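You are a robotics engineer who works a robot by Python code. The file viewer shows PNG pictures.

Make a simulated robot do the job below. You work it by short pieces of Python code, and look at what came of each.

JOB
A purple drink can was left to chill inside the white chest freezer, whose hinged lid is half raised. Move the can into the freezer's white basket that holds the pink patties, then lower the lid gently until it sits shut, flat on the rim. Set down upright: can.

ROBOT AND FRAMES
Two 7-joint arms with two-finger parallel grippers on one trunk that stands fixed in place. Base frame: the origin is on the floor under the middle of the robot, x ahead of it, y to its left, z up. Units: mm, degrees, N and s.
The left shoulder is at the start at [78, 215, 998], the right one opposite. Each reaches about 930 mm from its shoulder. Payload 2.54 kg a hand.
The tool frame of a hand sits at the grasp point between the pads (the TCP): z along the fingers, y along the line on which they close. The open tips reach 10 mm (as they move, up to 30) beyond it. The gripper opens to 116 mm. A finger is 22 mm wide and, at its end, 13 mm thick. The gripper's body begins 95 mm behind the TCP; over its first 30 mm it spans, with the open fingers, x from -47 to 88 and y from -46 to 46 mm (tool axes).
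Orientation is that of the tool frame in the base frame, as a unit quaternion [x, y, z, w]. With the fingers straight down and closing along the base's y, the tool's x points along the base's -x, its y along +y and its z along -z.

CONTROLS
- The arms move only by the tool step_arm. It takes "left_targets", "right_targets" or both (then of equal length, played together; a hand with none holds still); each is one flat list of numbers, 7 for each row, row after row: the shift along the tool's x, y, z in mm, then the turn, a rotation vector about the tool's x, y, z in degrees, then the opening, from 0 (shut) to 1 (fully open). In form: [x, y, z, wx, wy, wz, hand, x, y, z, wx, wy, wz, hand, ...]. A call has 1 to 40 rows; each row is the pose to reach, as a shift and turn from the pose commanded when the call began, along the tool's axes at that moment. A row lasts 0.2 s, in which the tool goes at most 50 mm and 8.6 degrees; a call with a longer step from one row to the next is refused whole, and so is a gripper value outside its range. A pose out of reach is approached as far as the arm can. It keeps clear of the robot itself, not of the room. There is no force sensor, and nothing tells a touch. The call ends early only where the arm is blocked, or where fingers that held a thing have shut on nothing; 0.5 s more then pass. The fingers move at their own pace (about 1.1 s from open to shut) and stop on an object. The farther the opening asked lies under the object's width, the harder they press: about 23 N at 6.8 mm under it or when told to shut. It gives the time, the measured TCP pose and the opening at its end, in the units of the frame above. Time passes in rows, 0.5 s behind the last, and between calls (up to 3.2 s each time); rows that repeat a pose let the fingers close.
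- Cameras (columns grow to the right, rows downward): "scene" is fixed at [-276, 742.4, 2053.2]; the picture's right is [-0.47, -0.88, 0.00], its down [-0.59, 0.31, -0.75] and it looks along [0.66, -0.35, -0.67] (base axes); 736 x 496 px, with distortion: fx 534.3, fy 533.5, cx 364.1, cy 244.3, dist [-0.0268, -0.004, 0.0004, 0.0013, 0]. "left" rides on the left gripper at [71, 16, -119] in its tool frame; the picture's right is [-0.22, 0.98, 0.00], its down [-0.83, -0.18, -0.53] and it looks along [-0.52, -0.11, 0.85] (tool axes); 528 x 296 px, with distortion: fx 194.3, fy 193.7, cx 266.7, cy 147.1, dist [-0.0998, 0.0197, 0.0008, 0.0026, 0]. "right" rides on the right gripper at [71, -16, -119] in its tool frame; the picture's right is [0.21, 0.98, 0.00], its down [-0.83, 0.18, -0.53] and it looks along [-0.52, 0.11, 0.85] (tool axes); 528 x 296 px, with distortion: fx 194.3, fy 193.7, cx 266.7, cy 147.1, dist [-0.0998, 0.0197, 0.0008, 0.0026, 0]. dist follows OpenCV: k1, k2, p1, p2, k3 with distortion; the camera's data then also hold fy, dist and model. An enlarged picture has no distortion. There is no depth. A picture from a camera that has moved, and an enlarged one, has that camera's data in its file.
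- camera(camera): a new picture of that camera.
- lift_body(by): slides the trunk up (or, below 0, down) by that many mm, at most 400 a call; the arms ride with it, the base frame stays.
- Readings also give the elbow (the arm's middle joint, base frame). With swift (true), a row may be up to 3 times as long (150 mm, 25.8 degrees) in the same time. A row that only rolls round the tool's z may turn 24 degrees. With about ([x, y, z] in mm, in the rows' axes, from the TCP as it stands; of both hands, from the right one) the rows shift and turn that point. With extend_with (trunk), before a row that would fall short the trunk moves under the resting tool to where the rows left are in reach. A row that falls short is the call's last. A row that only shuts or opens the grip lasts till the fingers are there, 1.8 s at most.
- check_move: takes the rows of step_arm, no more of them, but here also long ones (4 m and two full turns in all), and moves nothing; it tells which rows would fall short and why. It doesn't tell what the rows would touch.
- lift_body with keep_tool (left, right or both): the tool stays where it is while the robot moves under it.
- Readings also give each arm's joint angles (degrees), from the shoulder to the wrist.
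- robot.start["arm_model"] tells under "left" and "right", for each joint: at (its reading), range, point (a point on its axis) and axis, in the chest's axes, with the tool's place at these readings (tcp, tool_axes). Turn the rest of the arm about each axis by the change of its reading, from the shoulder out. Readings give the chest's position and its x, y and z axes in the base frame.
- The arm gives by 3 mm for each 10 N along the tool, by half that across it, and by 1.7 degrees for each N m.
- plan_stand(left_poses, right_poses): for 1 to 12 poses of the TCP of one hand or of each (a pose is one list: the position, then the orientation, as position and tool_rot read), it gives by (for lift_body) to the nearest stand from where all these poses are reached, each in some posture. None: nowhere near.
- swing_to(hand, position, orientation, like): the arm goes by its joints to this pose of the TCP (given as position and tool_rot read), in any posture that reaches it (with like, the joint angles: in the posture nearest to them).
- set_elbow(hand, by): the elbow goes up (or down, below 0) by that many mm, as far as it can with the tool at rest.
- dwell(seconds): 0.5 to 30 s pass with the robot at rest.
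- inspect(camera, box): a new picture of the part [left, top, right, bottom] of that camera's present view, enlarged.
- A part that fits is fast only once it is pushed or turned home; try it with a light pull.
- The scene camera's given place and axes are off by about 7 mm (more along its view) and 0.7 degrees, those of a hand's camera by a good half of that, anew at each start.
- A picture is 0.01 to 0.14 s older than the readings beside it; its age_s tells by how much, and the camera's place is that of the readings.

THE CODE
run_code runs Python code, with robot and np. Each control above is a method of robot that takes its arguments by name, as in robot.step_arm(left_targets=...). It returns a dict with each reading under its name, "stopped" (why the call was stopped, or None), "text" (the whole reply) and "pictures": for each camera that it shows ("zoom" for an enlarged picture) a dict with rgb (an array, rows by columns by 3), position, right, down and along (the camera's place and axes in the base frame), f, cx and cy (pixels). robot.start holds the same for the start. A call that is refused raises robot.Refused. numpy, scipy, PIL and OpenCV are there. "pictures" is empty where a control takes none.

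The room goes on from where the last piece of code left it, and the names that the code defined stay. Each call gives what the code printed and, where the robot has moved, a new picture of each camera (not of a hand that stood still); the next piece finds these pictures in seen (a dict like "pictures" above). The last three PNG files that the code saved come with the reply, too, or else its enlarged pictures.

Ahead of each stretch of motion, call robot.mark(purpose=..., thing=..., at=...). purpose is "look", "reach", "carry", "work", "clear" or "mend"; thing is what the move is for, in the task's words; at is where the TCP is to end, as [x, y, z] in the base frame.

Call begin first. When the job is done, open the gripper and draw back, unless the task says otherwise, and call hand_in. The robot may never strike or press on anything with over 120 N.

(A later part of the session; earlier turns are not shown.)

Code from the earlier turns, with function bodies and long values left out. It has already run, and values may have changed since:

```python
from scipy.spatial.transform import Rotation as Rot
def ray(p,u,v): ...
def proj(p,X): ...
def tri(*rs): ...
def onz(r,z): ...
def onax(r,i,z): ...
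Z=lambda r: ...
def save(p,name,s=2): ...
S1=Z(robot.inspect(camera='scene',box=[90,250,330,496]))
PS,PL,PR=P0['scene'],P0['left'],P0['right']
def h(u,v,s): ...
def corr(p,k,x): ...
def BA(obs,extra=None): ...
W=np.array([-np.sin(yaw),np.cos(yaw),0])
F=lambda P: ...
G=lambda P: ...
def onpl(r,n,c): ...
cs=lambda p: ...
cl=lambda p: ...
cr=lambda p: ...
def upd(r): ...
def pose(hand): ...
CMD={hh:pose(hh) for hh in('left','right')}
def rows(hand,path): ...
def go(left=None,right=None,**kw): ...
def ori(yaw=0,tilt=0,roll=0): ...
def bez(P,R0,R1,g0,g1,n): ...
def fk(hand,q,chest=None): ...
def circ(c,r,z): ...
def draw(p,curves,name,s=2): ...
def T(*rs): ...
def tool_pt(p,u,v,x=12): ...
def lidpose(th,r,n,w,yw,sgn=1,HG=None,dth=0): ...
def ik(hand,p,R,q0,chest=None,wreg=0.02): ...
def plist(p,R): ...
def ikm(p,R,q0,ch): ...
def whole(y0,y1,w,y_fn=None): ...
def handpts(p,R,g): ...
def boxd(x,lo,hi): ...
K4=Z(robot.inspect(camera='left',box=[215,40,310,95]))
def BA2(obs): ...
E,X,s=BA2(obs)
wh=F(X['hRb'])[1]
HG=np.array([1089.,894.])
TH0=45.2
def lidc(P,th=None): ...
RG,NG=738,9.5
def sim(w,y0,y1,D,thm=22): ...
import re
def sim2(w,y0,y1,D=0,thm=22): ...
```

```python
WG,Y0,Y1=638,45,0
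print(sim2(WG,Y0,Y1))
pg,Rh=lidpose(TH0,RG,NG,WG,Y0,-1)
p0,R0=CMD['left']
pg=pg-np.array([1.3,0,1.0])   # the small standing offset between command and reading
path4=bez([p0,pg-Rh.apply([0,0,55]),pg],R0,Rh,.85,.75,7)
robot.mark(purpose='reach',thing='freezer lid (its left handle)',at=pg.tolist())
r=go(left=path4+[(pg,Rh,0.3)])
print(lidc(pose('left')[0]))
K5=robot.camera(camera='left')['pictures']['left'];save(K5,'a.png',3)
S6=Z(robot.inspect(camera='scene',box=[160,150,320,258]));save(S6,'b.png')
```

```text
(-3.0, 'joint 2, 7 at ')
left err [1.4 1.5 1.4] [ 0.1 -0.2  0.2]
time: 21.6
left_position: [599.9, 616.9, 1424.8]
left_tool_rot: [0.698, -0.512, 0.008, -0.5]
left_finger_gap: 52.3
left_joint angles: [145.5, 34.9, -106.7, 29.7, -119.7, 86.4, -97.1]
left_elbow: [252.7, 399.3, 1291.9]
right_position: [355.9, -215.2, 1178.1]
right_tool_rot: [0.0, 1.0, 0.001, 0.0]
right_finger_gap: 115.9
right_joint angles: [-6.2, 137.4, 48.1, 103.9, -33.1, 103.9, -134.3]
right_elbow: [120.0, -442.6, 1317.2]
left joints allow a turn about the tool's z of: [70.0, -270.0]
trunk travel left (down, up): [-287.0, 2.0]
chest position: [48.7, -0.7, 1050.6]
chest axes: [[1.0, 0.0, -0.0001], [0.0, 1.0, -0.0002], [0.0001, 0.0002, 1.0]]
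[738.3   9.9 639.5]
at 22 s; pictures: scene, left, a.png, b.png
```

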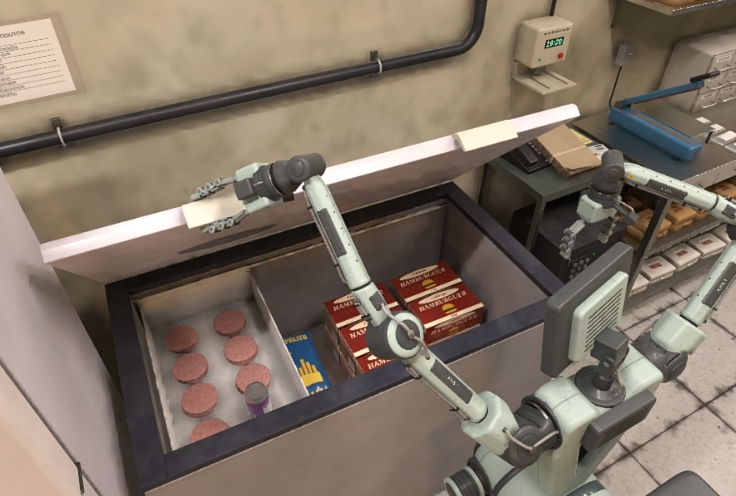

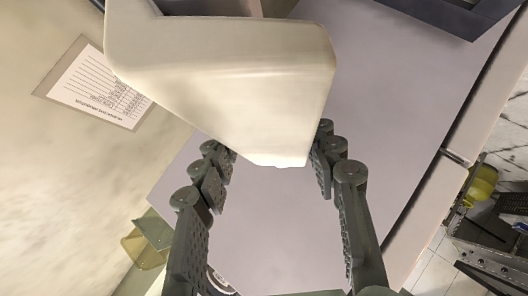

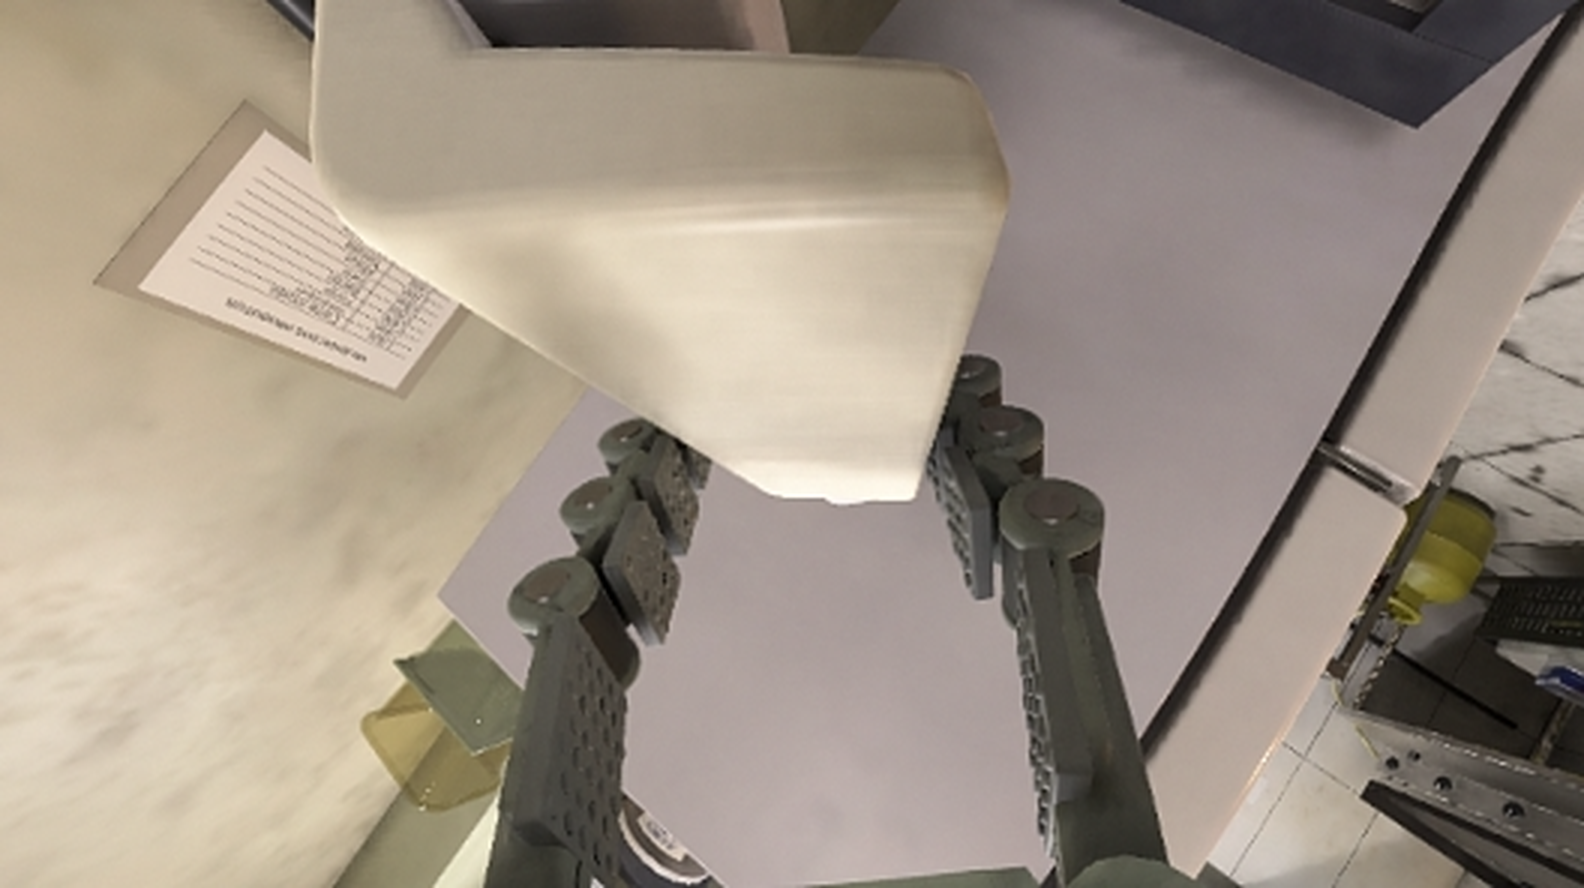

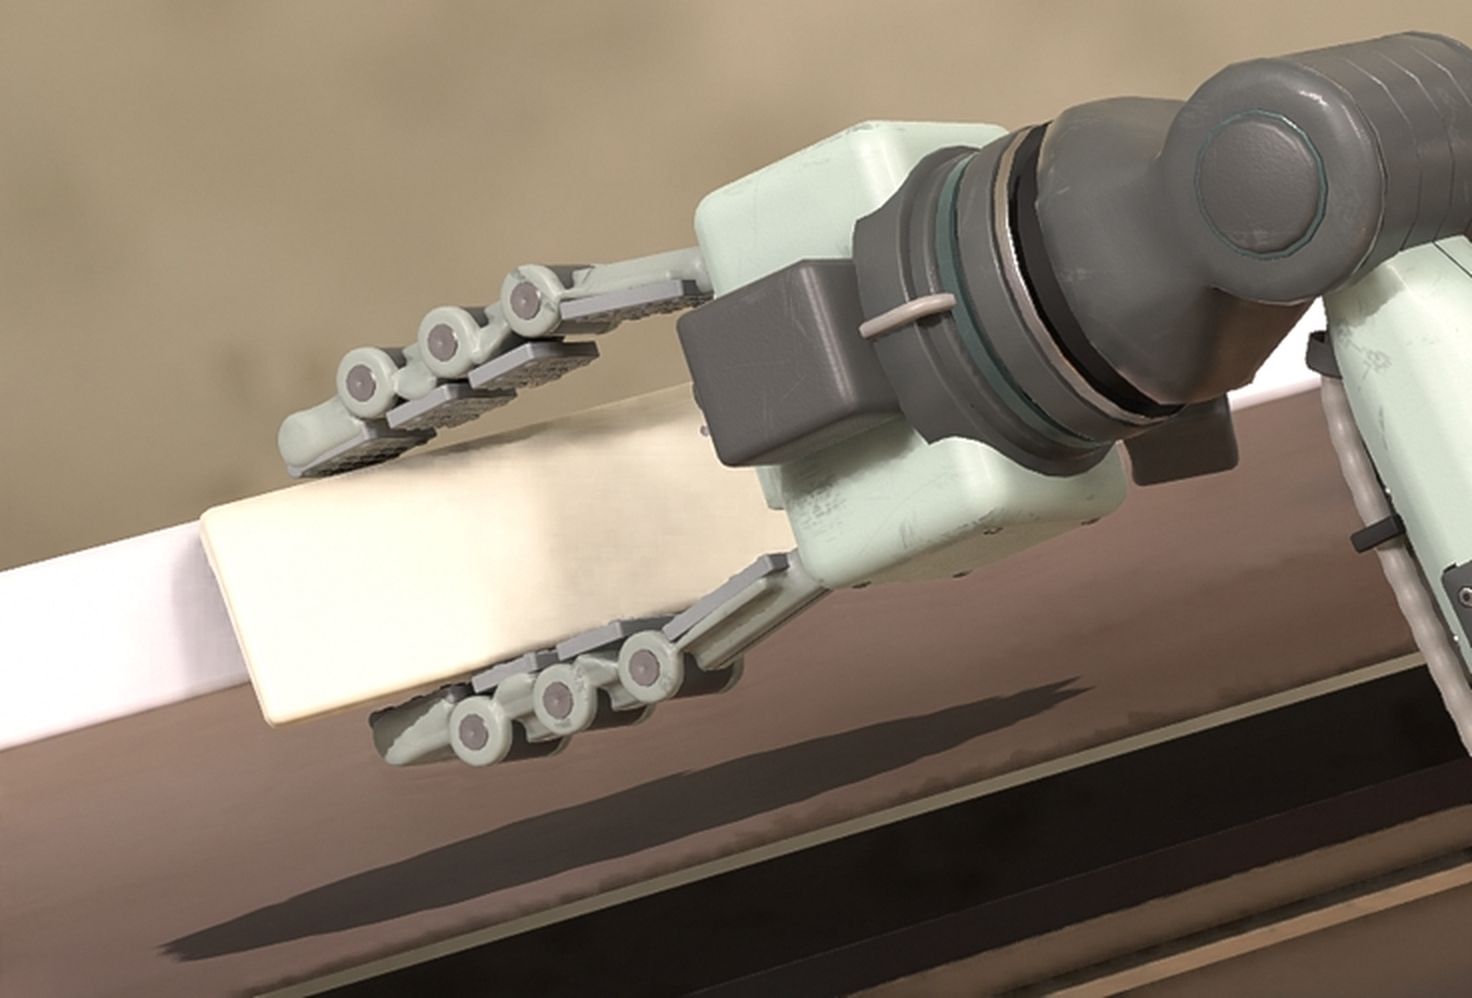

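```python
print('handle corner',lidc(tri(ray(cl(K5),*h(492,47,3)),ray(cl(K4),*h(411,297,2)))[0]),lidc(tri(ray(cl(K5),*h(1010,195,3)),ray(cl(K4),*h(860,440,2)))[0]))
OFF=np.array([1.3,0,1.0])
def arcpose(th):
    p,R=lidpose(th,RG,NG,WG,Y1+(Y0-Y1)*max(th,0)/TH0,-1);return (p-OFF,R,0.3)
steps=np.array([.3,.6,.9,1.2]+[1.4]*13+[1.1,.7,.3])
ths=TH0-np.cumsum(steps);print(ths[-1])
pth=[arcpose(t) for t in ths]
ck=robot.check_move(left_targets=rows('left',pth))['text'];print(ck);assert 'every' in ck
robot.mark(purpose='work',thing='freezer lid',at=arcpose(0)[0].tolist())
r=go(left=pth)
print(lidc(pose('left')[0],ths[-1]))
K6=robot.camera(camera='left')['pictures']['left'];save(K6,'a.png',3)
c=proj(cs(PS),pose('left')[0])[0]
S7=Z(robot.inspect(camera='scene',box=[int(c[0]-70),int(c[1]-54),int(c[0]+90),int(c[1]+54)]));save(S7,'b.png')
```

```text
handle corner [724.2  17.7 539.2] [752.4 -15.4 531.4]
21.900000000000002
every row is in reach
left err [-1.7  3.4  1.1] [-0.8 -1.2  1.6]
time: 25.9
left_position: [429.0, 625.3, 1178.2]
left_tool_rot: [0.648, -0.496, 0.291, -0.499]
left_finger_gap: 51.7
left_joint angles: [147.2, 107.8, -92.0, 113.5, -113.3, 79.2, -79.0]
left_elbow: [29.8, 552.7, 976.4]
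right_position: [355.8, -213.7, 1178.1]
right_tool_rot: [0.0, 1.0, 0.001, 0.0]
right_finger_gap: 115.9
right_joint angles: [-6.2, 137.4, 48.1, 104.0, -33.1, 103.8, -134.3]
right_elbow: [118.7, -441.1, 1315.2]
left joints allow a turn about the tool's z of: [90.0, -250.0]
trunk travel left (down, up): [-287.0, 2.0]
chest position: [47.3, 1.4, 1052.2]
chest axes: [[1.0, 0.0, 0.0005], [0.0, 1.0, -0.0011], [-0.0005, 0.0011, 1.0]]
[740.9   8.4 641.3]
at 26 s; pictures: scene, left, a.png, b.png
```

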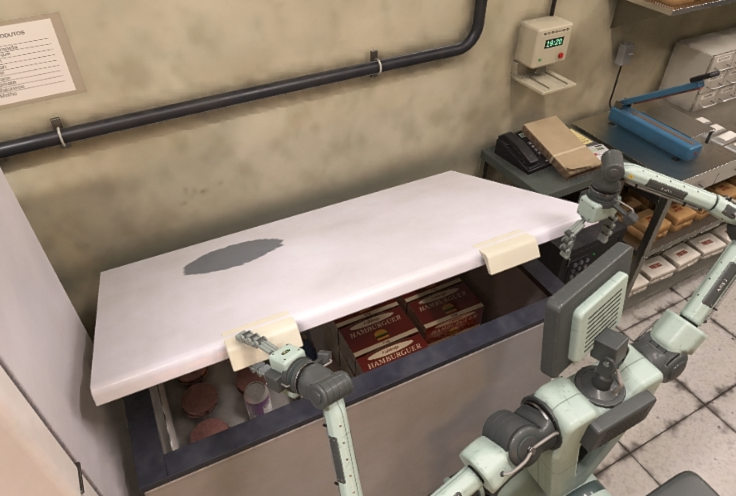

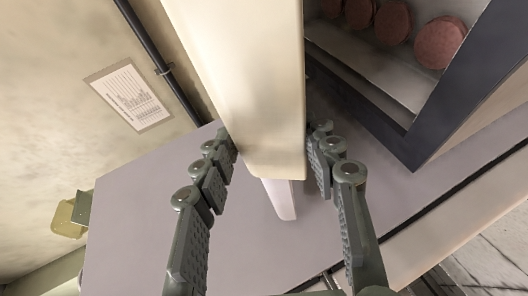

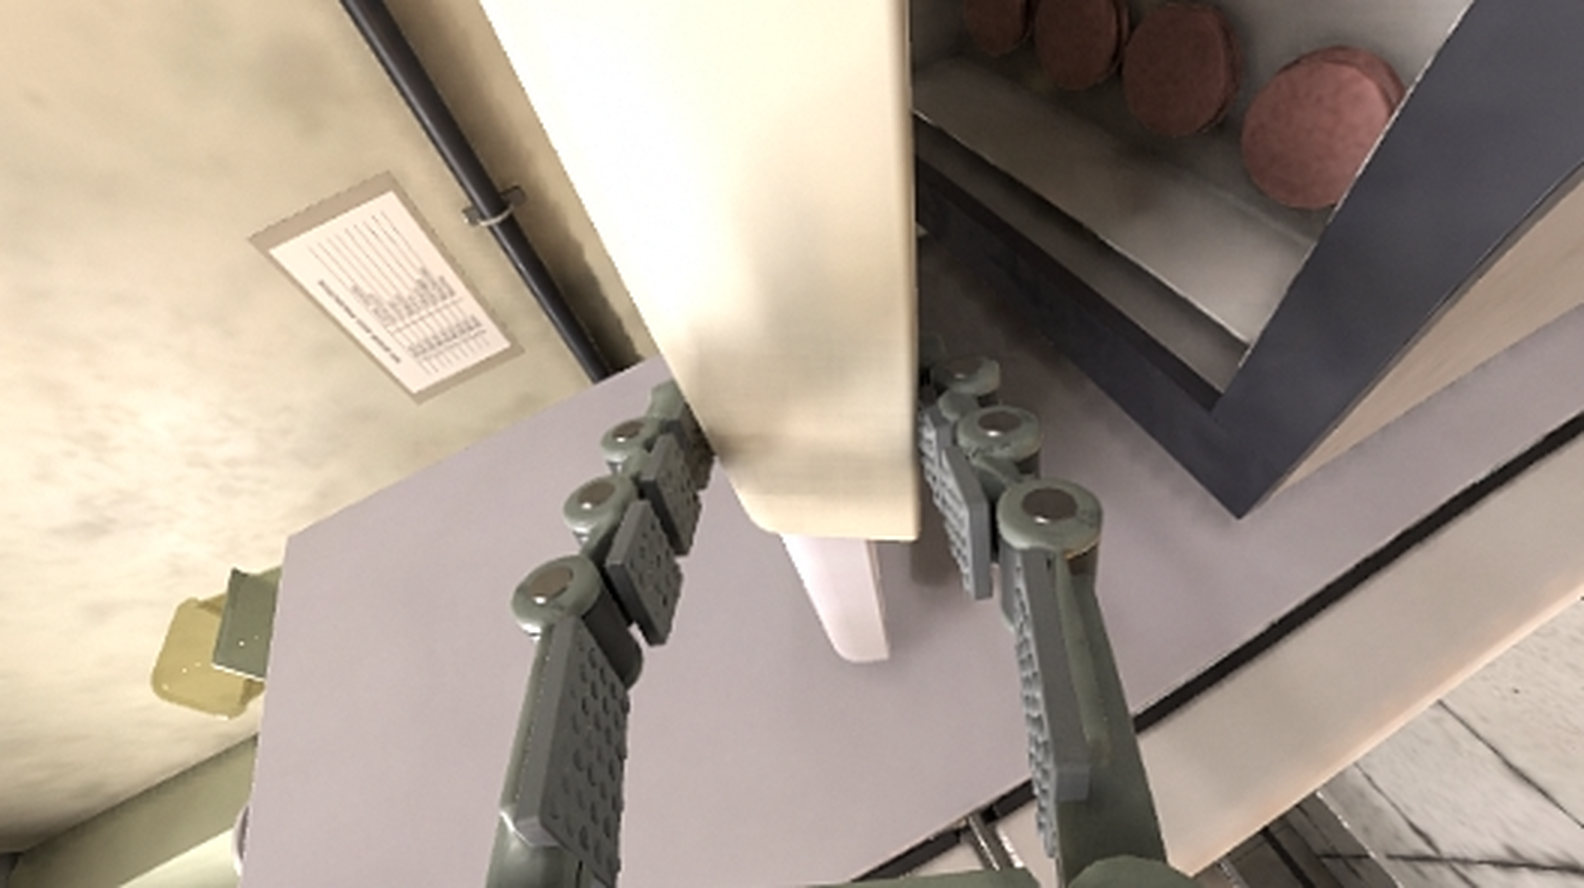

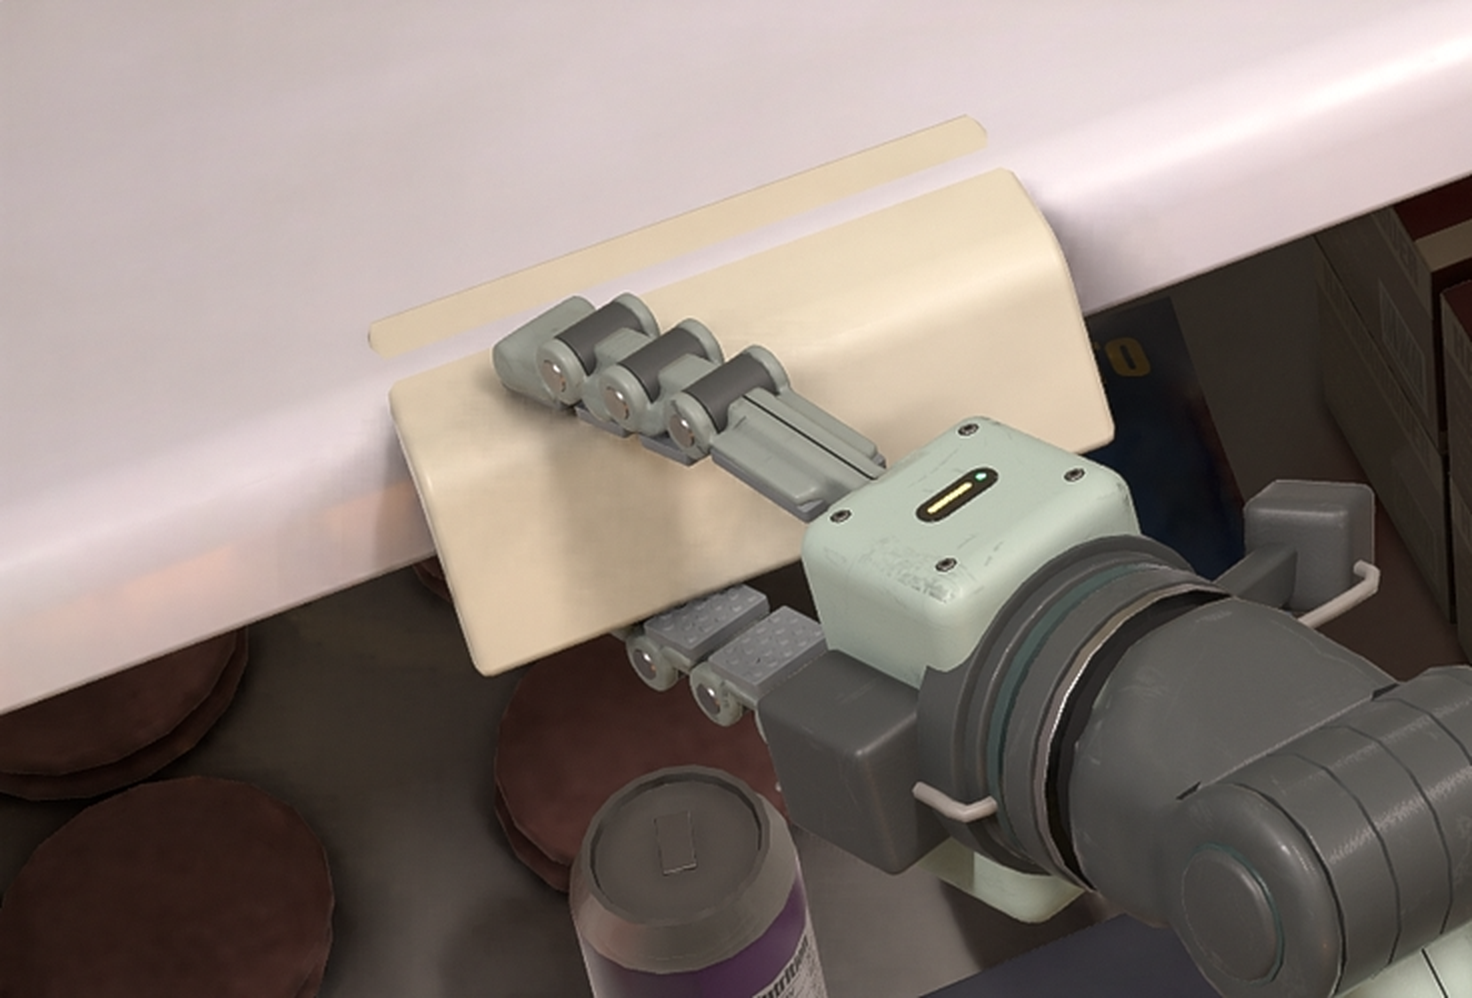

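```python
th=ths[-1]
x,e=tri(ray(cs(S7),*h(488,674,2)),ray(cl(K6),*h(918,540,3)));print('hLb',F(x),lidc(x,th),e,'before',lidc(X['hLb']))
x=onpl(ray(cs(S7),*h(1113,437,2)),W,539);print('hRb',F(x),lidc(x,th),'before',lidc(X['hRb']))
print('rim corner',T(ray(cl(K6),*h(1239,520,3)),ray(cs(S1),225,482)))
S8=Z(robot.inspect(camera='scene',box=[440,160,640,300]));save(S8,'a.png')
S9=Z(robot.inspect(camera='scene',box=[40,250,260,420]));save(S9,'b.png')
for y1 in (5,0,-5):
    pth=[(lambda p,R:(p-OFF,R,.3))(*lidpose(t,RG,NG,WG,y1+(21.8-y1)*max(t,0)/21.9,-1)) for t in np.arange(21,-5.1,-1)]
    print(y1,robot.check_move(left_targets=rows('left',pth))['text'][:160])
```

```text
hLb [ 390.1  685.  1156.8] [746.5 -16.8 685. ] [1.7, 1.7] before [749.7 -15.9 686.5]
hRb [ 388.7  539.  1162.7] [750.  -11.9 539. ] before [748.6 -15.6 539. ]
rim corner (array([386.4, 948. , 885.3]), [2.3, 2.3])
5 left hand would fall short: row 24, 25, 26, 27 (row 24: joint 2, 7 at its end (1 is at the shoulder); short by 11.0 mm and 1.0 degrees; another posture of the a
0 left hand would fall short: row 24, 25, 26, 27 (row 24: joint 2, 7 at its end (1 is at the shoulder); short by 4.0 mm and 1.0 degrees; another posture of the ar
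-5 left hand would fall short: row 25, 26, 27 (row 25: joint 2, 7 at its end (1 is at the shoulder); short by 7.0 mm and 1.0 degrees; another posture of the arm re
at 26 s; pictures: scene, a.png, b.png
```

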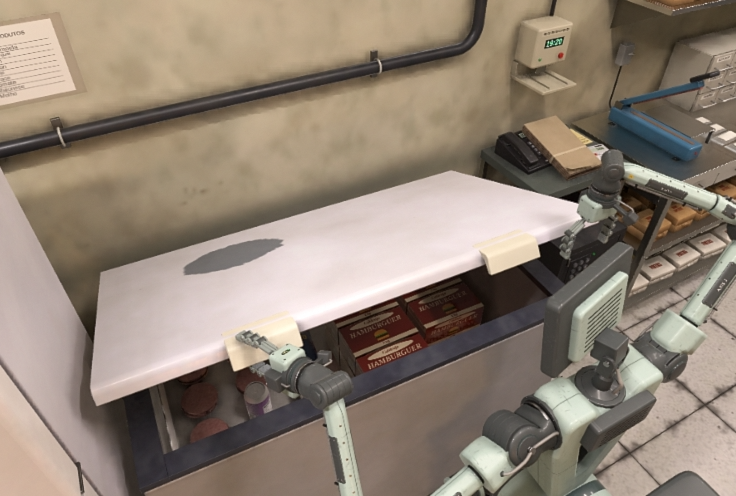

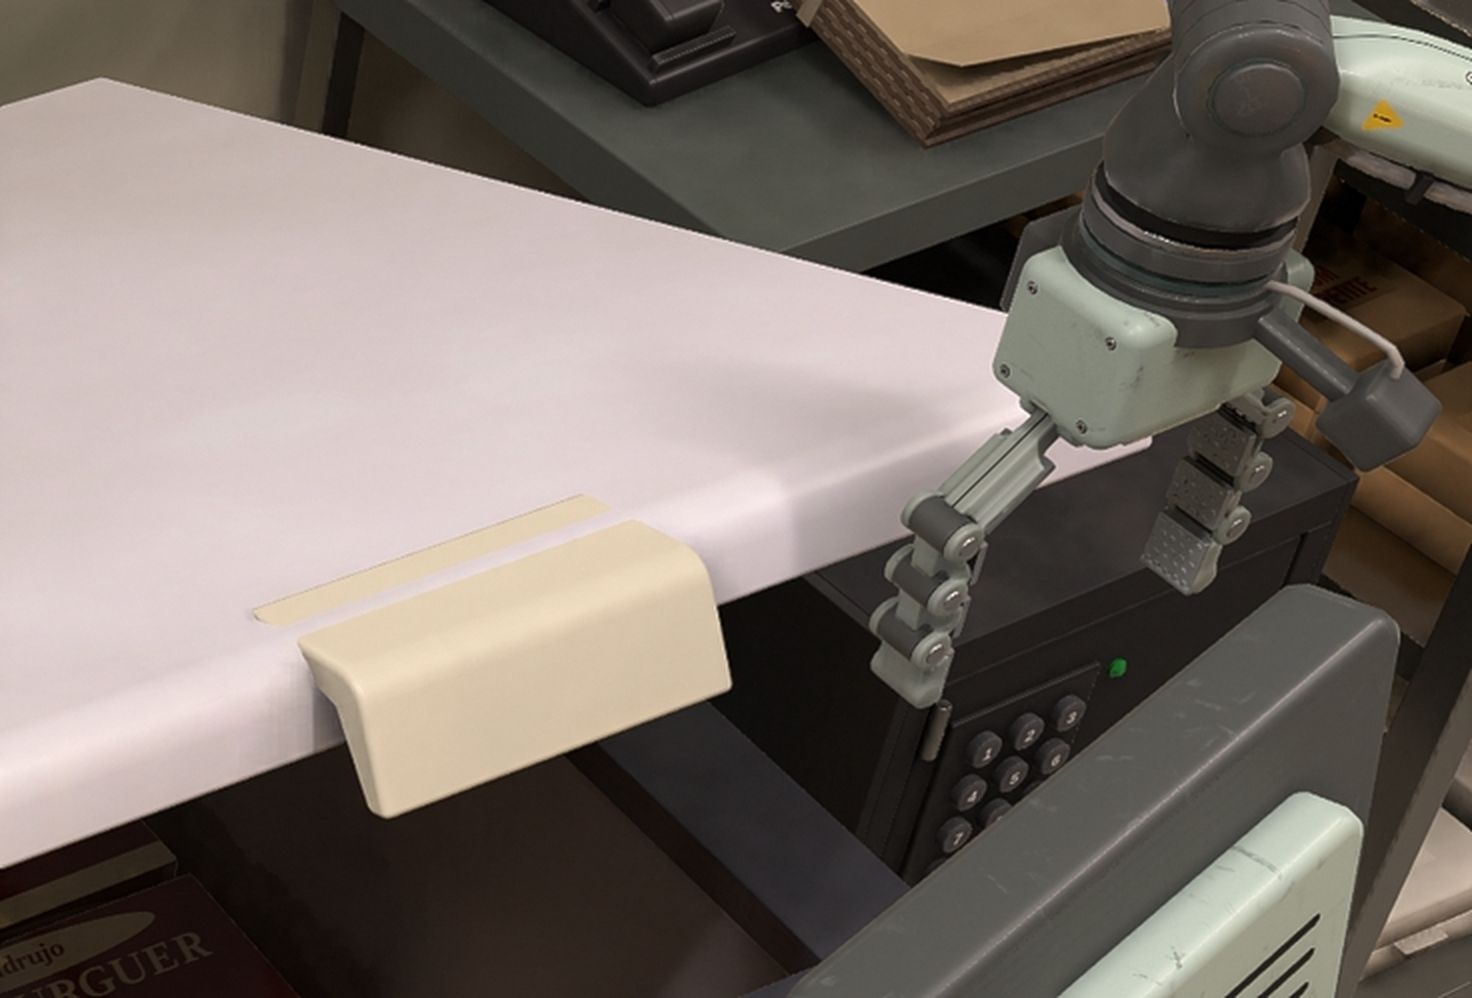

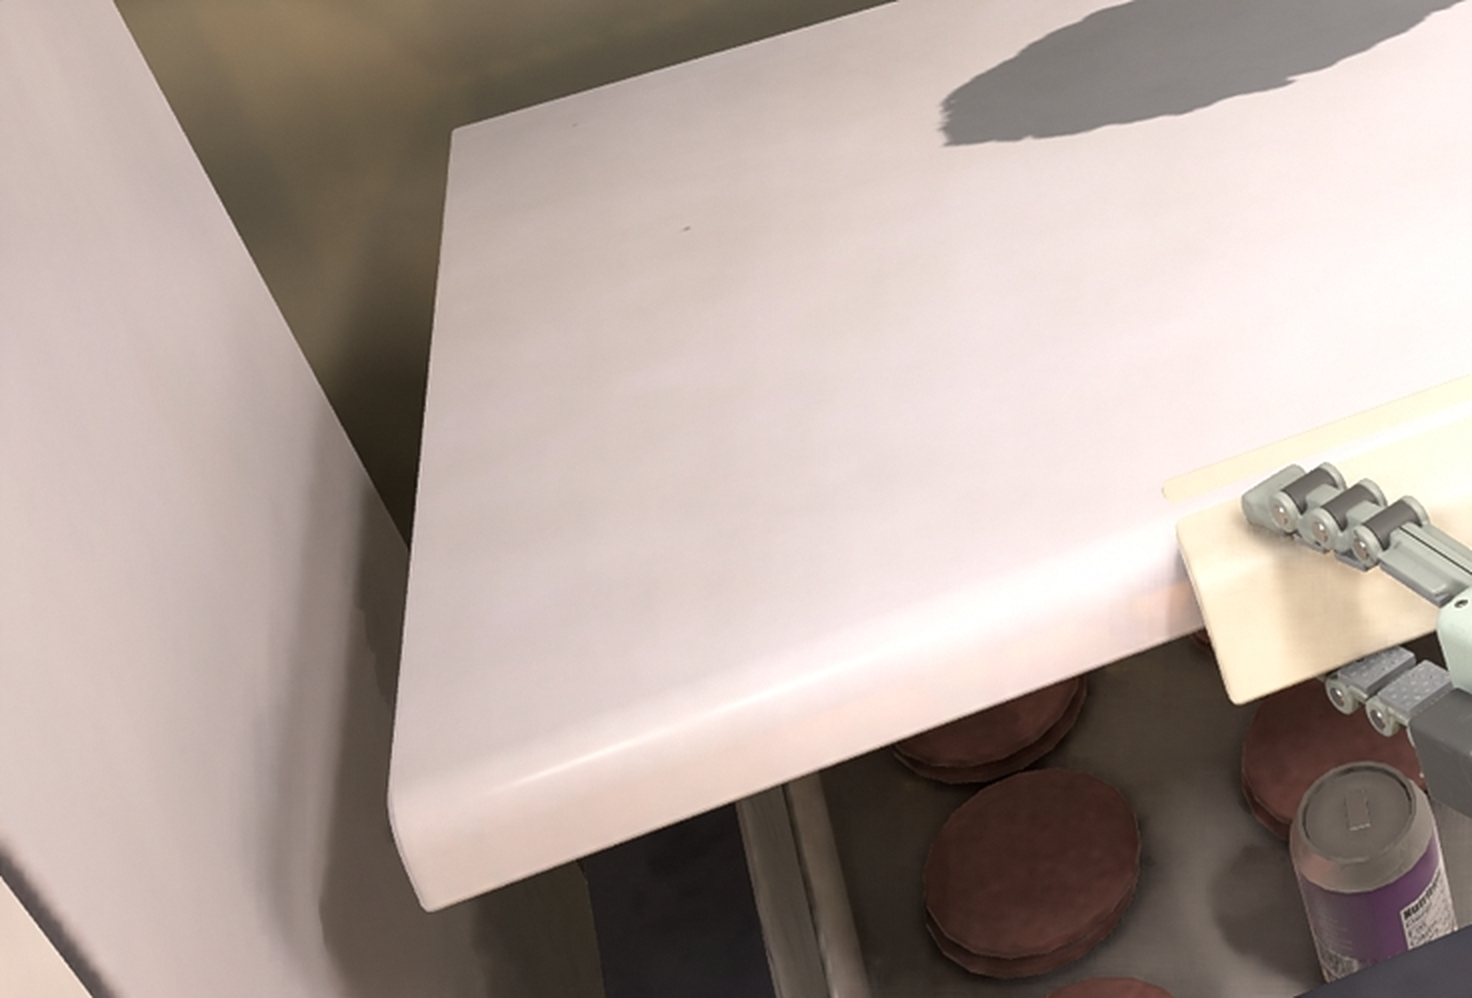

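```python
steps=np.array([.4,.8,1.1]+[1.2]*9+[1.1,1.0,.9,.8,.7,.65,.6,.55,.5,.4,.35,.3,.25,.25,.25,.2])
ths=21.9-np.cumsum(steps);print(ths[-1],len(ths))
pth=[arcpose(t) for t in ths]
ck=robot.check_move(left_targets=rows('left',pth))['text'];print(ck);assert 'every' in ck
robot.mark(purpose='work',thing='freezer lid',at=arcpose(0)[0].tolist())
r=go(left=pth)
print(lidc(pose('left')[0],ths[-1]))
K7=robot.camera(camera='left')['pictures']['left'];save(K7,'a.png',3)
S10=Z(robot.inspect(camera='scene',box=[100,340,340,496]));save(S10,'b.png')
K8=robot.camera(camera='right')['pictures']['right'];save(K8,'c.png',3)
```

```text
0.0 28
every row is in reach
left err [-2.9  3.6  0.3] [-0.4 -0.9  1.6]
time: 31.8
left_position: [371.0, 627.7, 902.8]
left_tool_rot: [0.495, -0.497, 0.508, -0.5]
left_finger_gap: 51.1
left_joint angles: [133.1, 147.6, -115.3, 106.3, -46.0, 37.9, -163.9]
left_elbow: [-125.0, 418.5, 849.9]
right_position: [356.0, -213.5, 1177.9]
right_tool_rot: [0.0, 1.0, 0.001, 0.0]
right_finger_gap: 115.9
right_joint angles: [-6.2, 137.4, 48.1, 104.0, -33.1, 103.8, -134.2]
right_elbow: [119.6, -441.5, 1314.3]
left joints allow a turn about the tool's z of: [10.0, -360.0]
trunk travel left (down, up): [-287.0, 2.0]
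chest position: [47.5, 1.6, 1052.1]
chest axes: [[1.0, 0.0, 0.0003], [0.0, 1.0, -0.0014], [-0.0003, 0.0014, 1.0]]
[742.4   8.8 641.5]
at 32 s; pictures: scene, left, a.png, b.png, c.png
```

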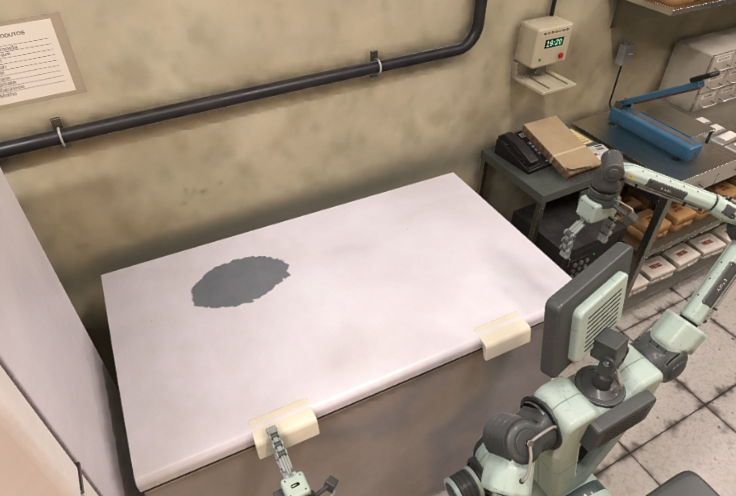

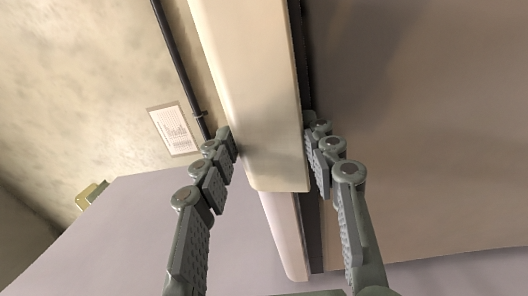

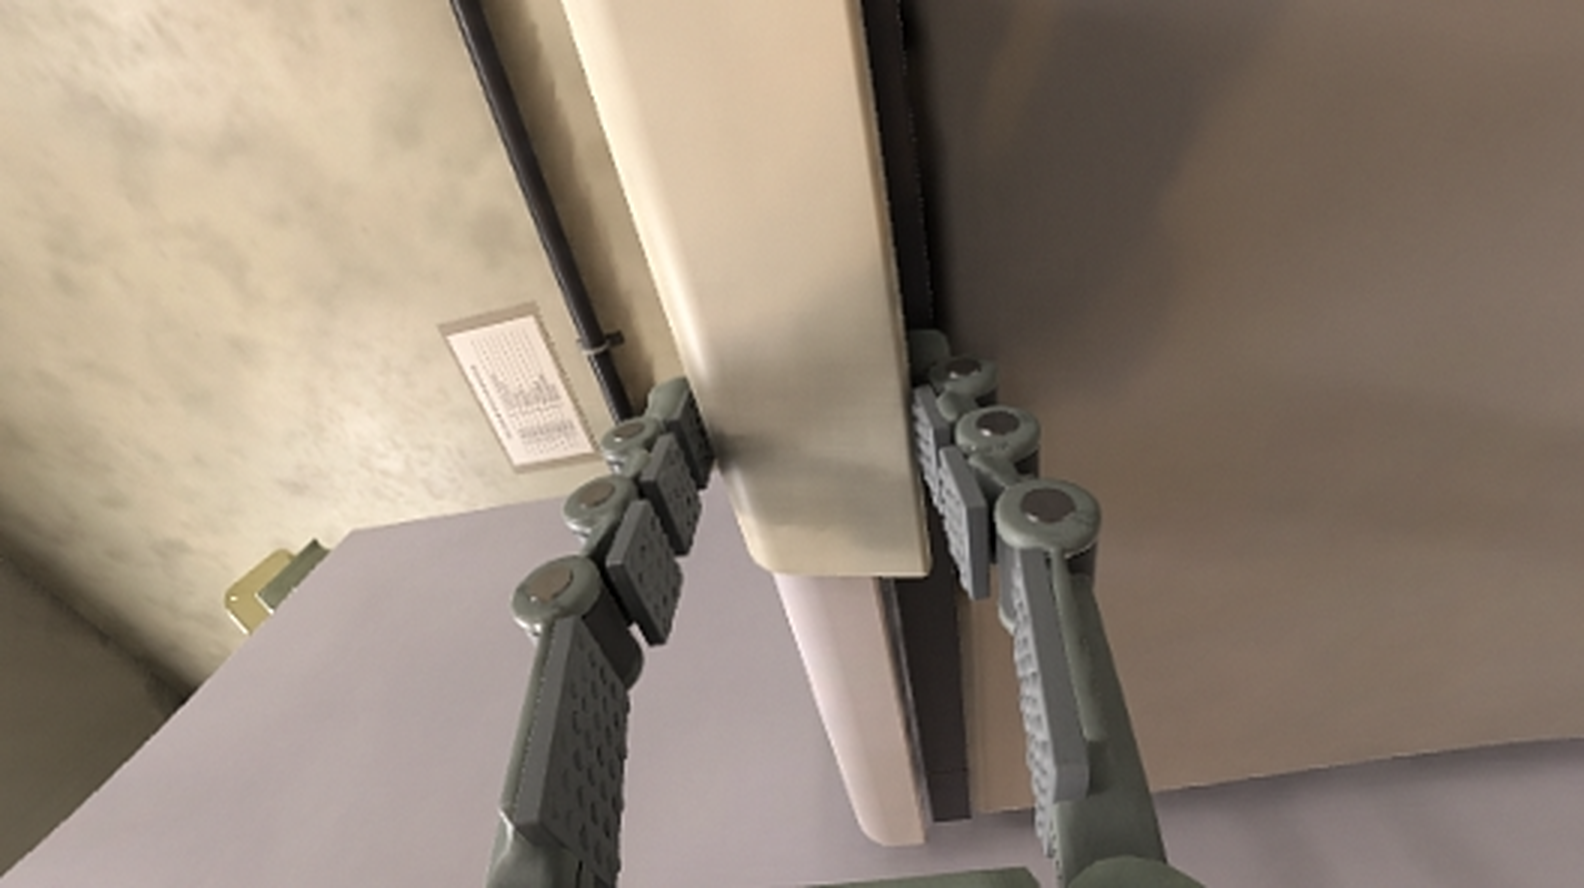

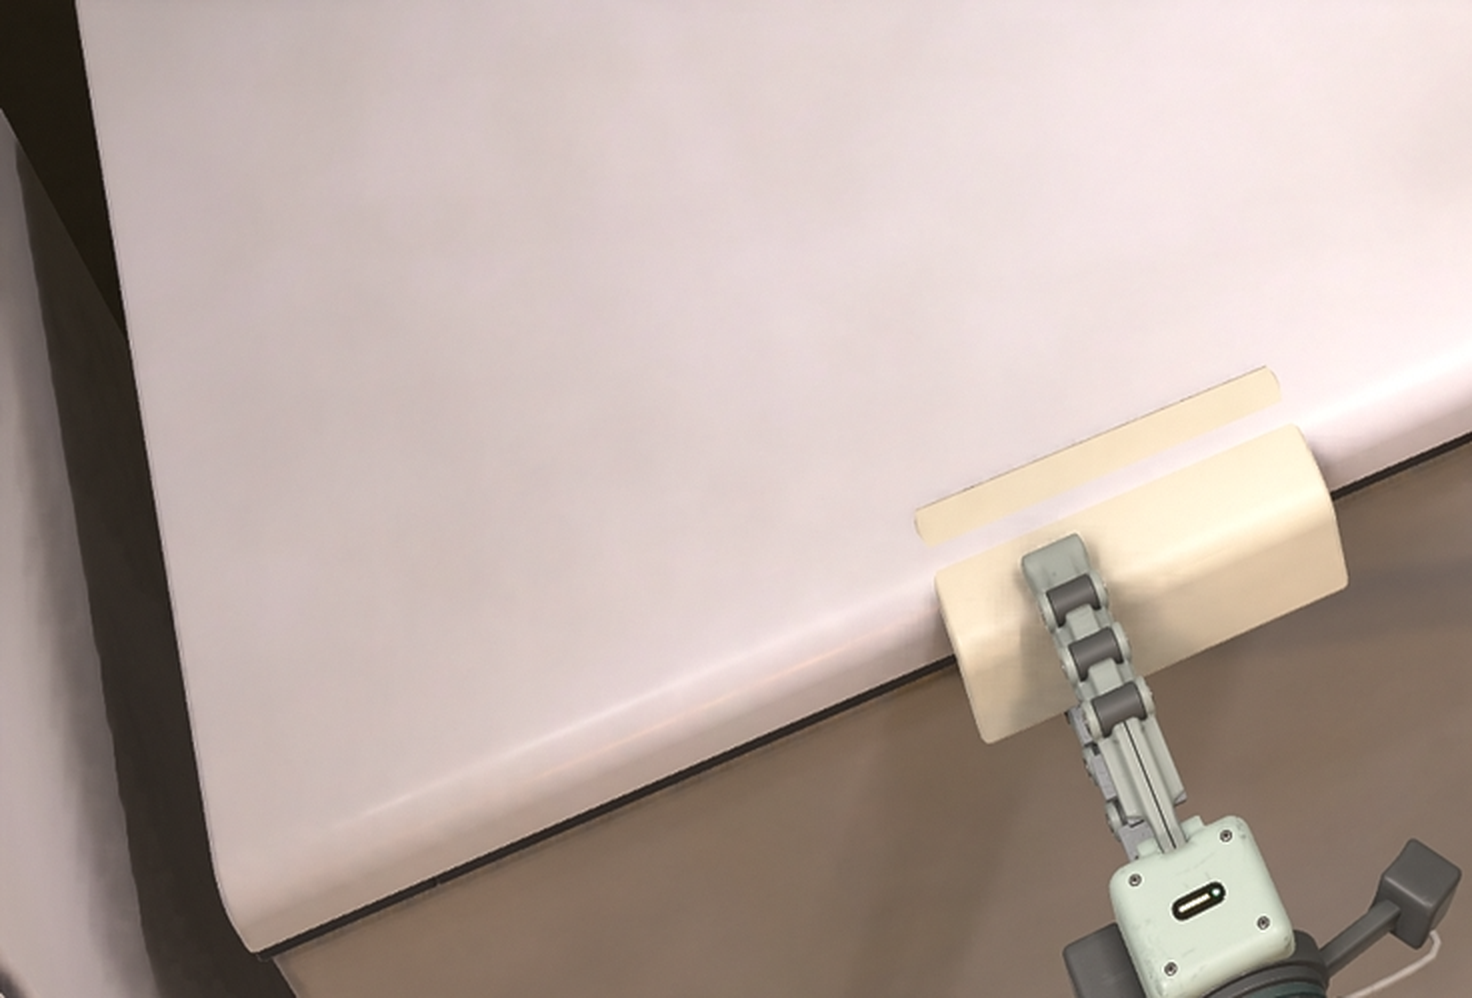

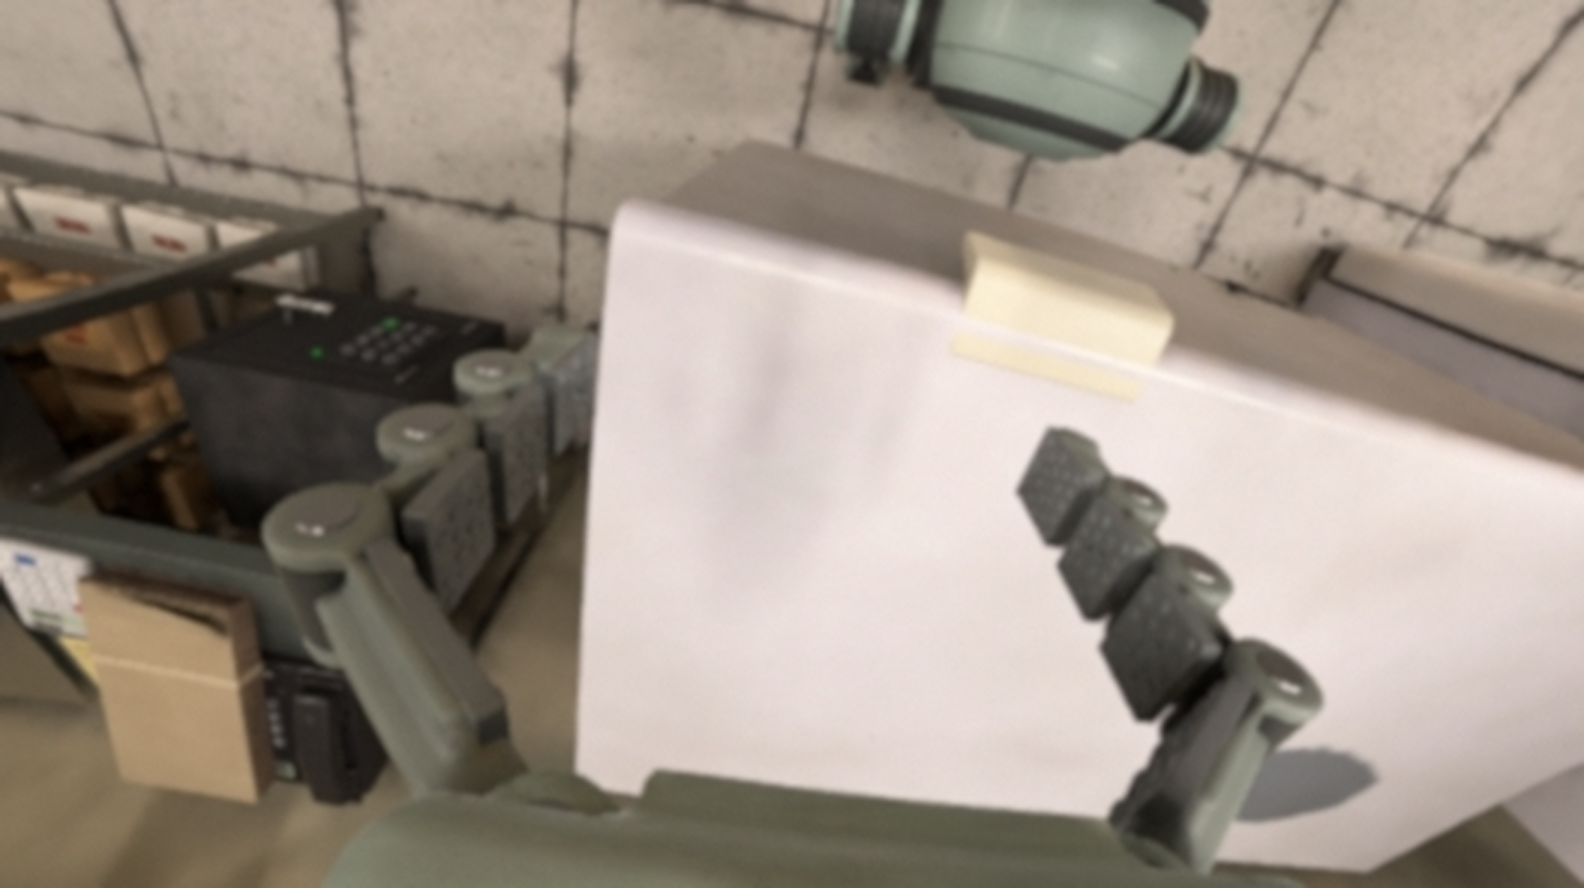

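```python
K9=Z(robot.inspect(camera='left',box=[265,235,353,290]));save(K9,'a.png')
p,R=CMD['left']
for d in (4,7,10): print(d,robot.check_move(left_targets=rows('left',[(p-[0,0,d],R,.3)]))['text'][:200])
```

```text
4 every row is in reach
7 every row is in reach
10 every row is in reach
at 32 s; pictures: scene, a.png
```

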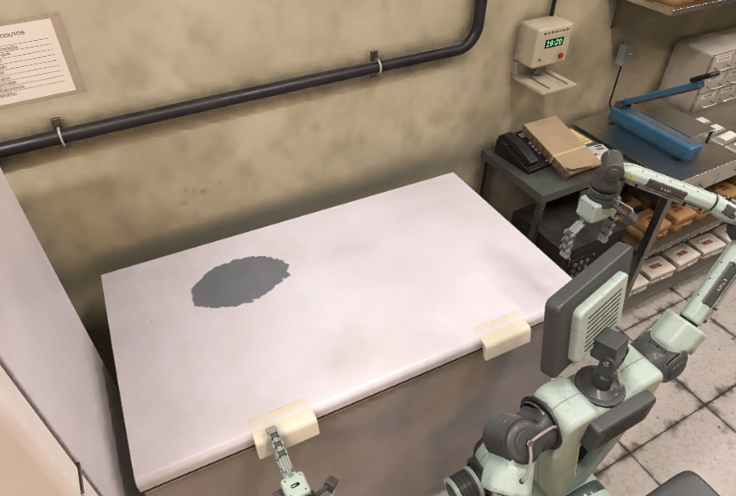

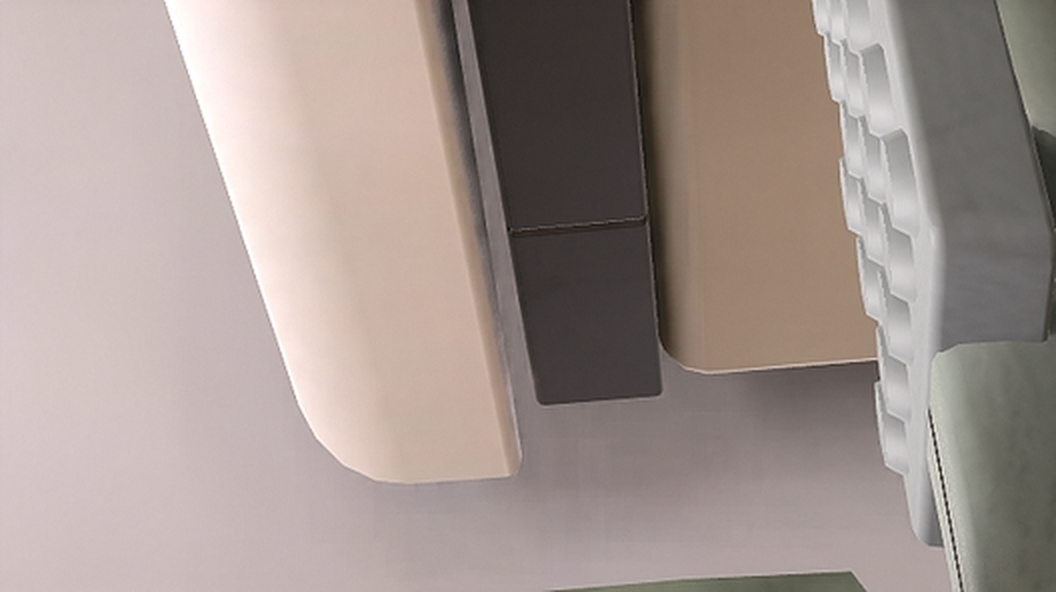

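```python
pth=[(p+np.array([-2,0,-6.5])*k/4,R,.3) for k in (1,2,3,4)]
robot.mark(purpose='work',thing='freezer lid',at=pth[-1][0].tolist())
r=go(left=pth)
K9=Z(robot.inspect(camera='left',box=[265,235,353,290]));save(K9,'a.png')
```

```text
left err [-0.8  5.1  6. ] [-0.1 -1.1  1.4]
time: 32.9
left_position: [371.1, 629.2, 902.0]
left_tool_rot: [0.492, -0.498, 0.509, -0.501]
left_finger_gap: 51.1
left_joint angles: [132.7, 147.4, -115.7, 105.9, -44.5, 37.8, -165.5]
left_elbow: [-124.1, 422.3, 853.6]
right_position: [356.0, -214.0, 1177.8]
right_tool_rot: [0.0, 1.0, 0.001, 0.0]
right_finger_gap: 115.9
right_joint angles: [-6.2, 137.4, 48.1, 104.0, -33.1, 103.8, -134.3]
right_elbow: [119.6, -441.5, 1314.3]
left joints allow a turn about the tool's z of: [0.0, -360.0]
trunk travel left (down, up): [-287.0, 2.0]
chest position: [47.5, 1.2, 1052.0]
chest axes: [[1.0, 0.0, 0.0003], [0.0, 1.0, -0.0008], [-0.0003, 0.0008, 1.0]]
at 33 s; pictures: scene, a.png
```

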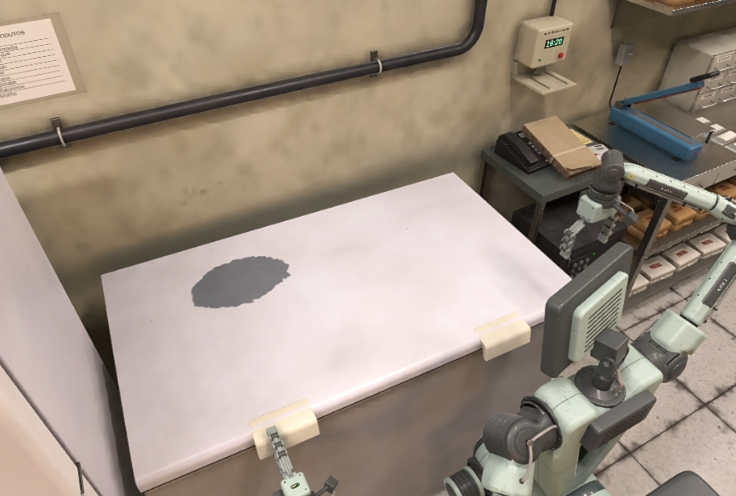

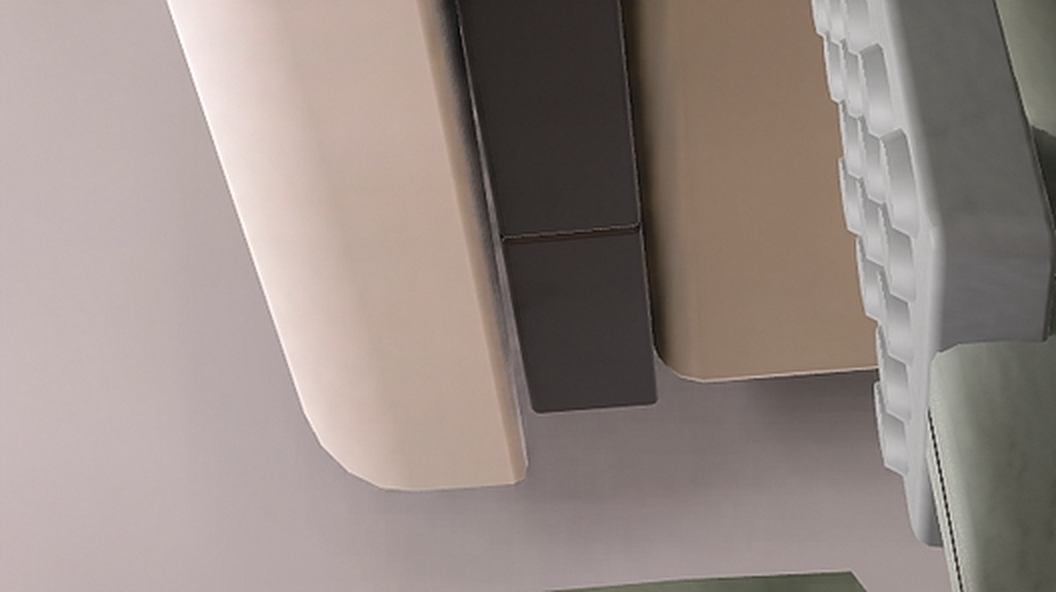

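```python
p,R=CMD['left'];pr=p+[0,2,5]
def retreat(dx,dy,dz_,yw,roll=0,n=7):
    out=[(pr,R,.3),(pr,R,.85)]
    for k in range(1,n+1):
        x=k/n;s_=.3*x+.7*(3*x*x-2*x**3)
        out.append((pr+np.array([dx*s_,dy*s_,dz_*s_**2]),Rot.from_euler('z',yw*s_,degrees=True)*R*Rot.from_euler('z',roll*s_**2,degrees=True),.85))
    return out
for c in [(-70,0,0,0),(-70,60,20,0),(-70,100,20,15),(-70,130,30,25),(-70,160,30,30),(-70,180,30,40),(-80,160,50,30),(-70,120,50,20)]:
    print(c,robot.check_move(left_targets=rows('left',retreat(*c)))['text'][:150])
```

```text
(-70, 0, 0, 0) left hand would fall short: row 5, 6, 7, 8, 9 (row 5: joint 2, 7 at its end (1 is at the shoulder); short by 4.0 mm and 0.0 degrees; another posture o
(-70, 60, 20, 0) every row is in reach
(-70, 100, 20, 15) every row is in reach
(-70, 130, 30, 25) every row is in reach
(-70, 160, 30, 30) every row is in reach
(-70, 180, 30, 40) every row is in reach
(-80, 160, 50, 30) every row is in reach
(-70, 120, 50, 20) every row is in reach
at 33 s; pictures: scene
```

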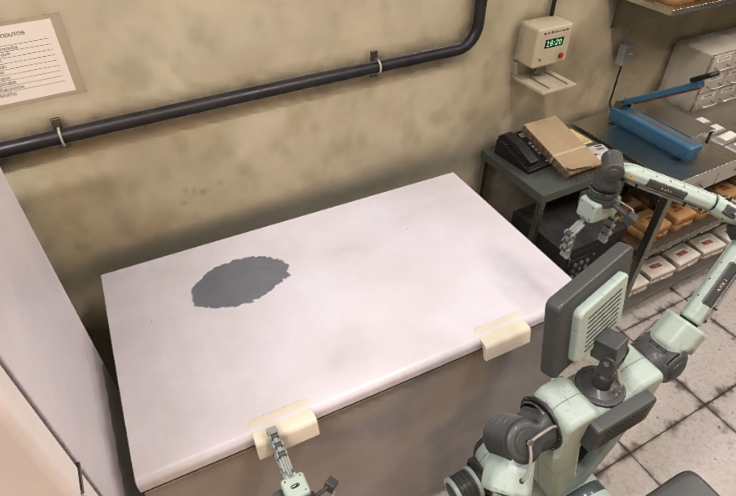

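```python
for c in [(-105,100,50,10),(-105,130,50,15),(-70,100,20,15)]:
    pth=retreat(*c);pth=[pth[0]]+[(a_,b_,1.0) for a_,b_,_ in pth[1:]]
    if 'every' in robot.check_move(left_targets=rows('left',pth))['text']: break
print(c)
robot.mark(purpose='clear',thing='freezer lid',at=pth[-1][0].tolist())
r=go(left=pth)
K10=robot.camera(camera='left')['pictures']['left']
c=proj(cl(K10),X['rFLo'])[0];print(c)
cx,cy=int(np.clip(c[0],50,478)),int(np.clip(c[1]-10,30,266))
K11=Z(robot.inspect(camera='left',box=[cx-50,cy-30,cx+50,cy+30]));save(K11,'a.png')
```

```text
(-105, 100, 50, 10)
left err [-0.7  0.1  2.6] [-0.3  0.5 -0.1]
time: 36.2
left_position: [266.2, 726.2, 953.6]
left_tool_rot: [0.536, -0.466, 0.464, -0.529]
left_finger_gap: 115.9
left_joint angles: [115.8, 146.4, -100.8, 96.3, -28.5, 41.9, -169.9]
left_elbow: [-171.3, 425.7, 925.8]
right_position: [354.5, -214.7, 1178.8]
right_tool_rot: [0.0, 1.0, 0.001, 0.0]
right_finger_gap: 115.9
right_joint angles: [-6.2, 137.3, 48.1, 104.1, -33.1, 103.7, -134.2]
right_elbow: [119.3, -442.2, 1316.3]
left joints allow a turn about the tool's z of: [0.0, -360.0]
trunk travel left (down, up): [-287.0, 2.0]
chest position: [47.2, 1.0, 1051.1]
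chest axes: [[1.0, 0.0, 0.0], [0.0, 1.0, 0.0], [0.0, 0.0, 1.0]]
[317.  170.4]
at 36 s; pictures: scene, left, a.png
```

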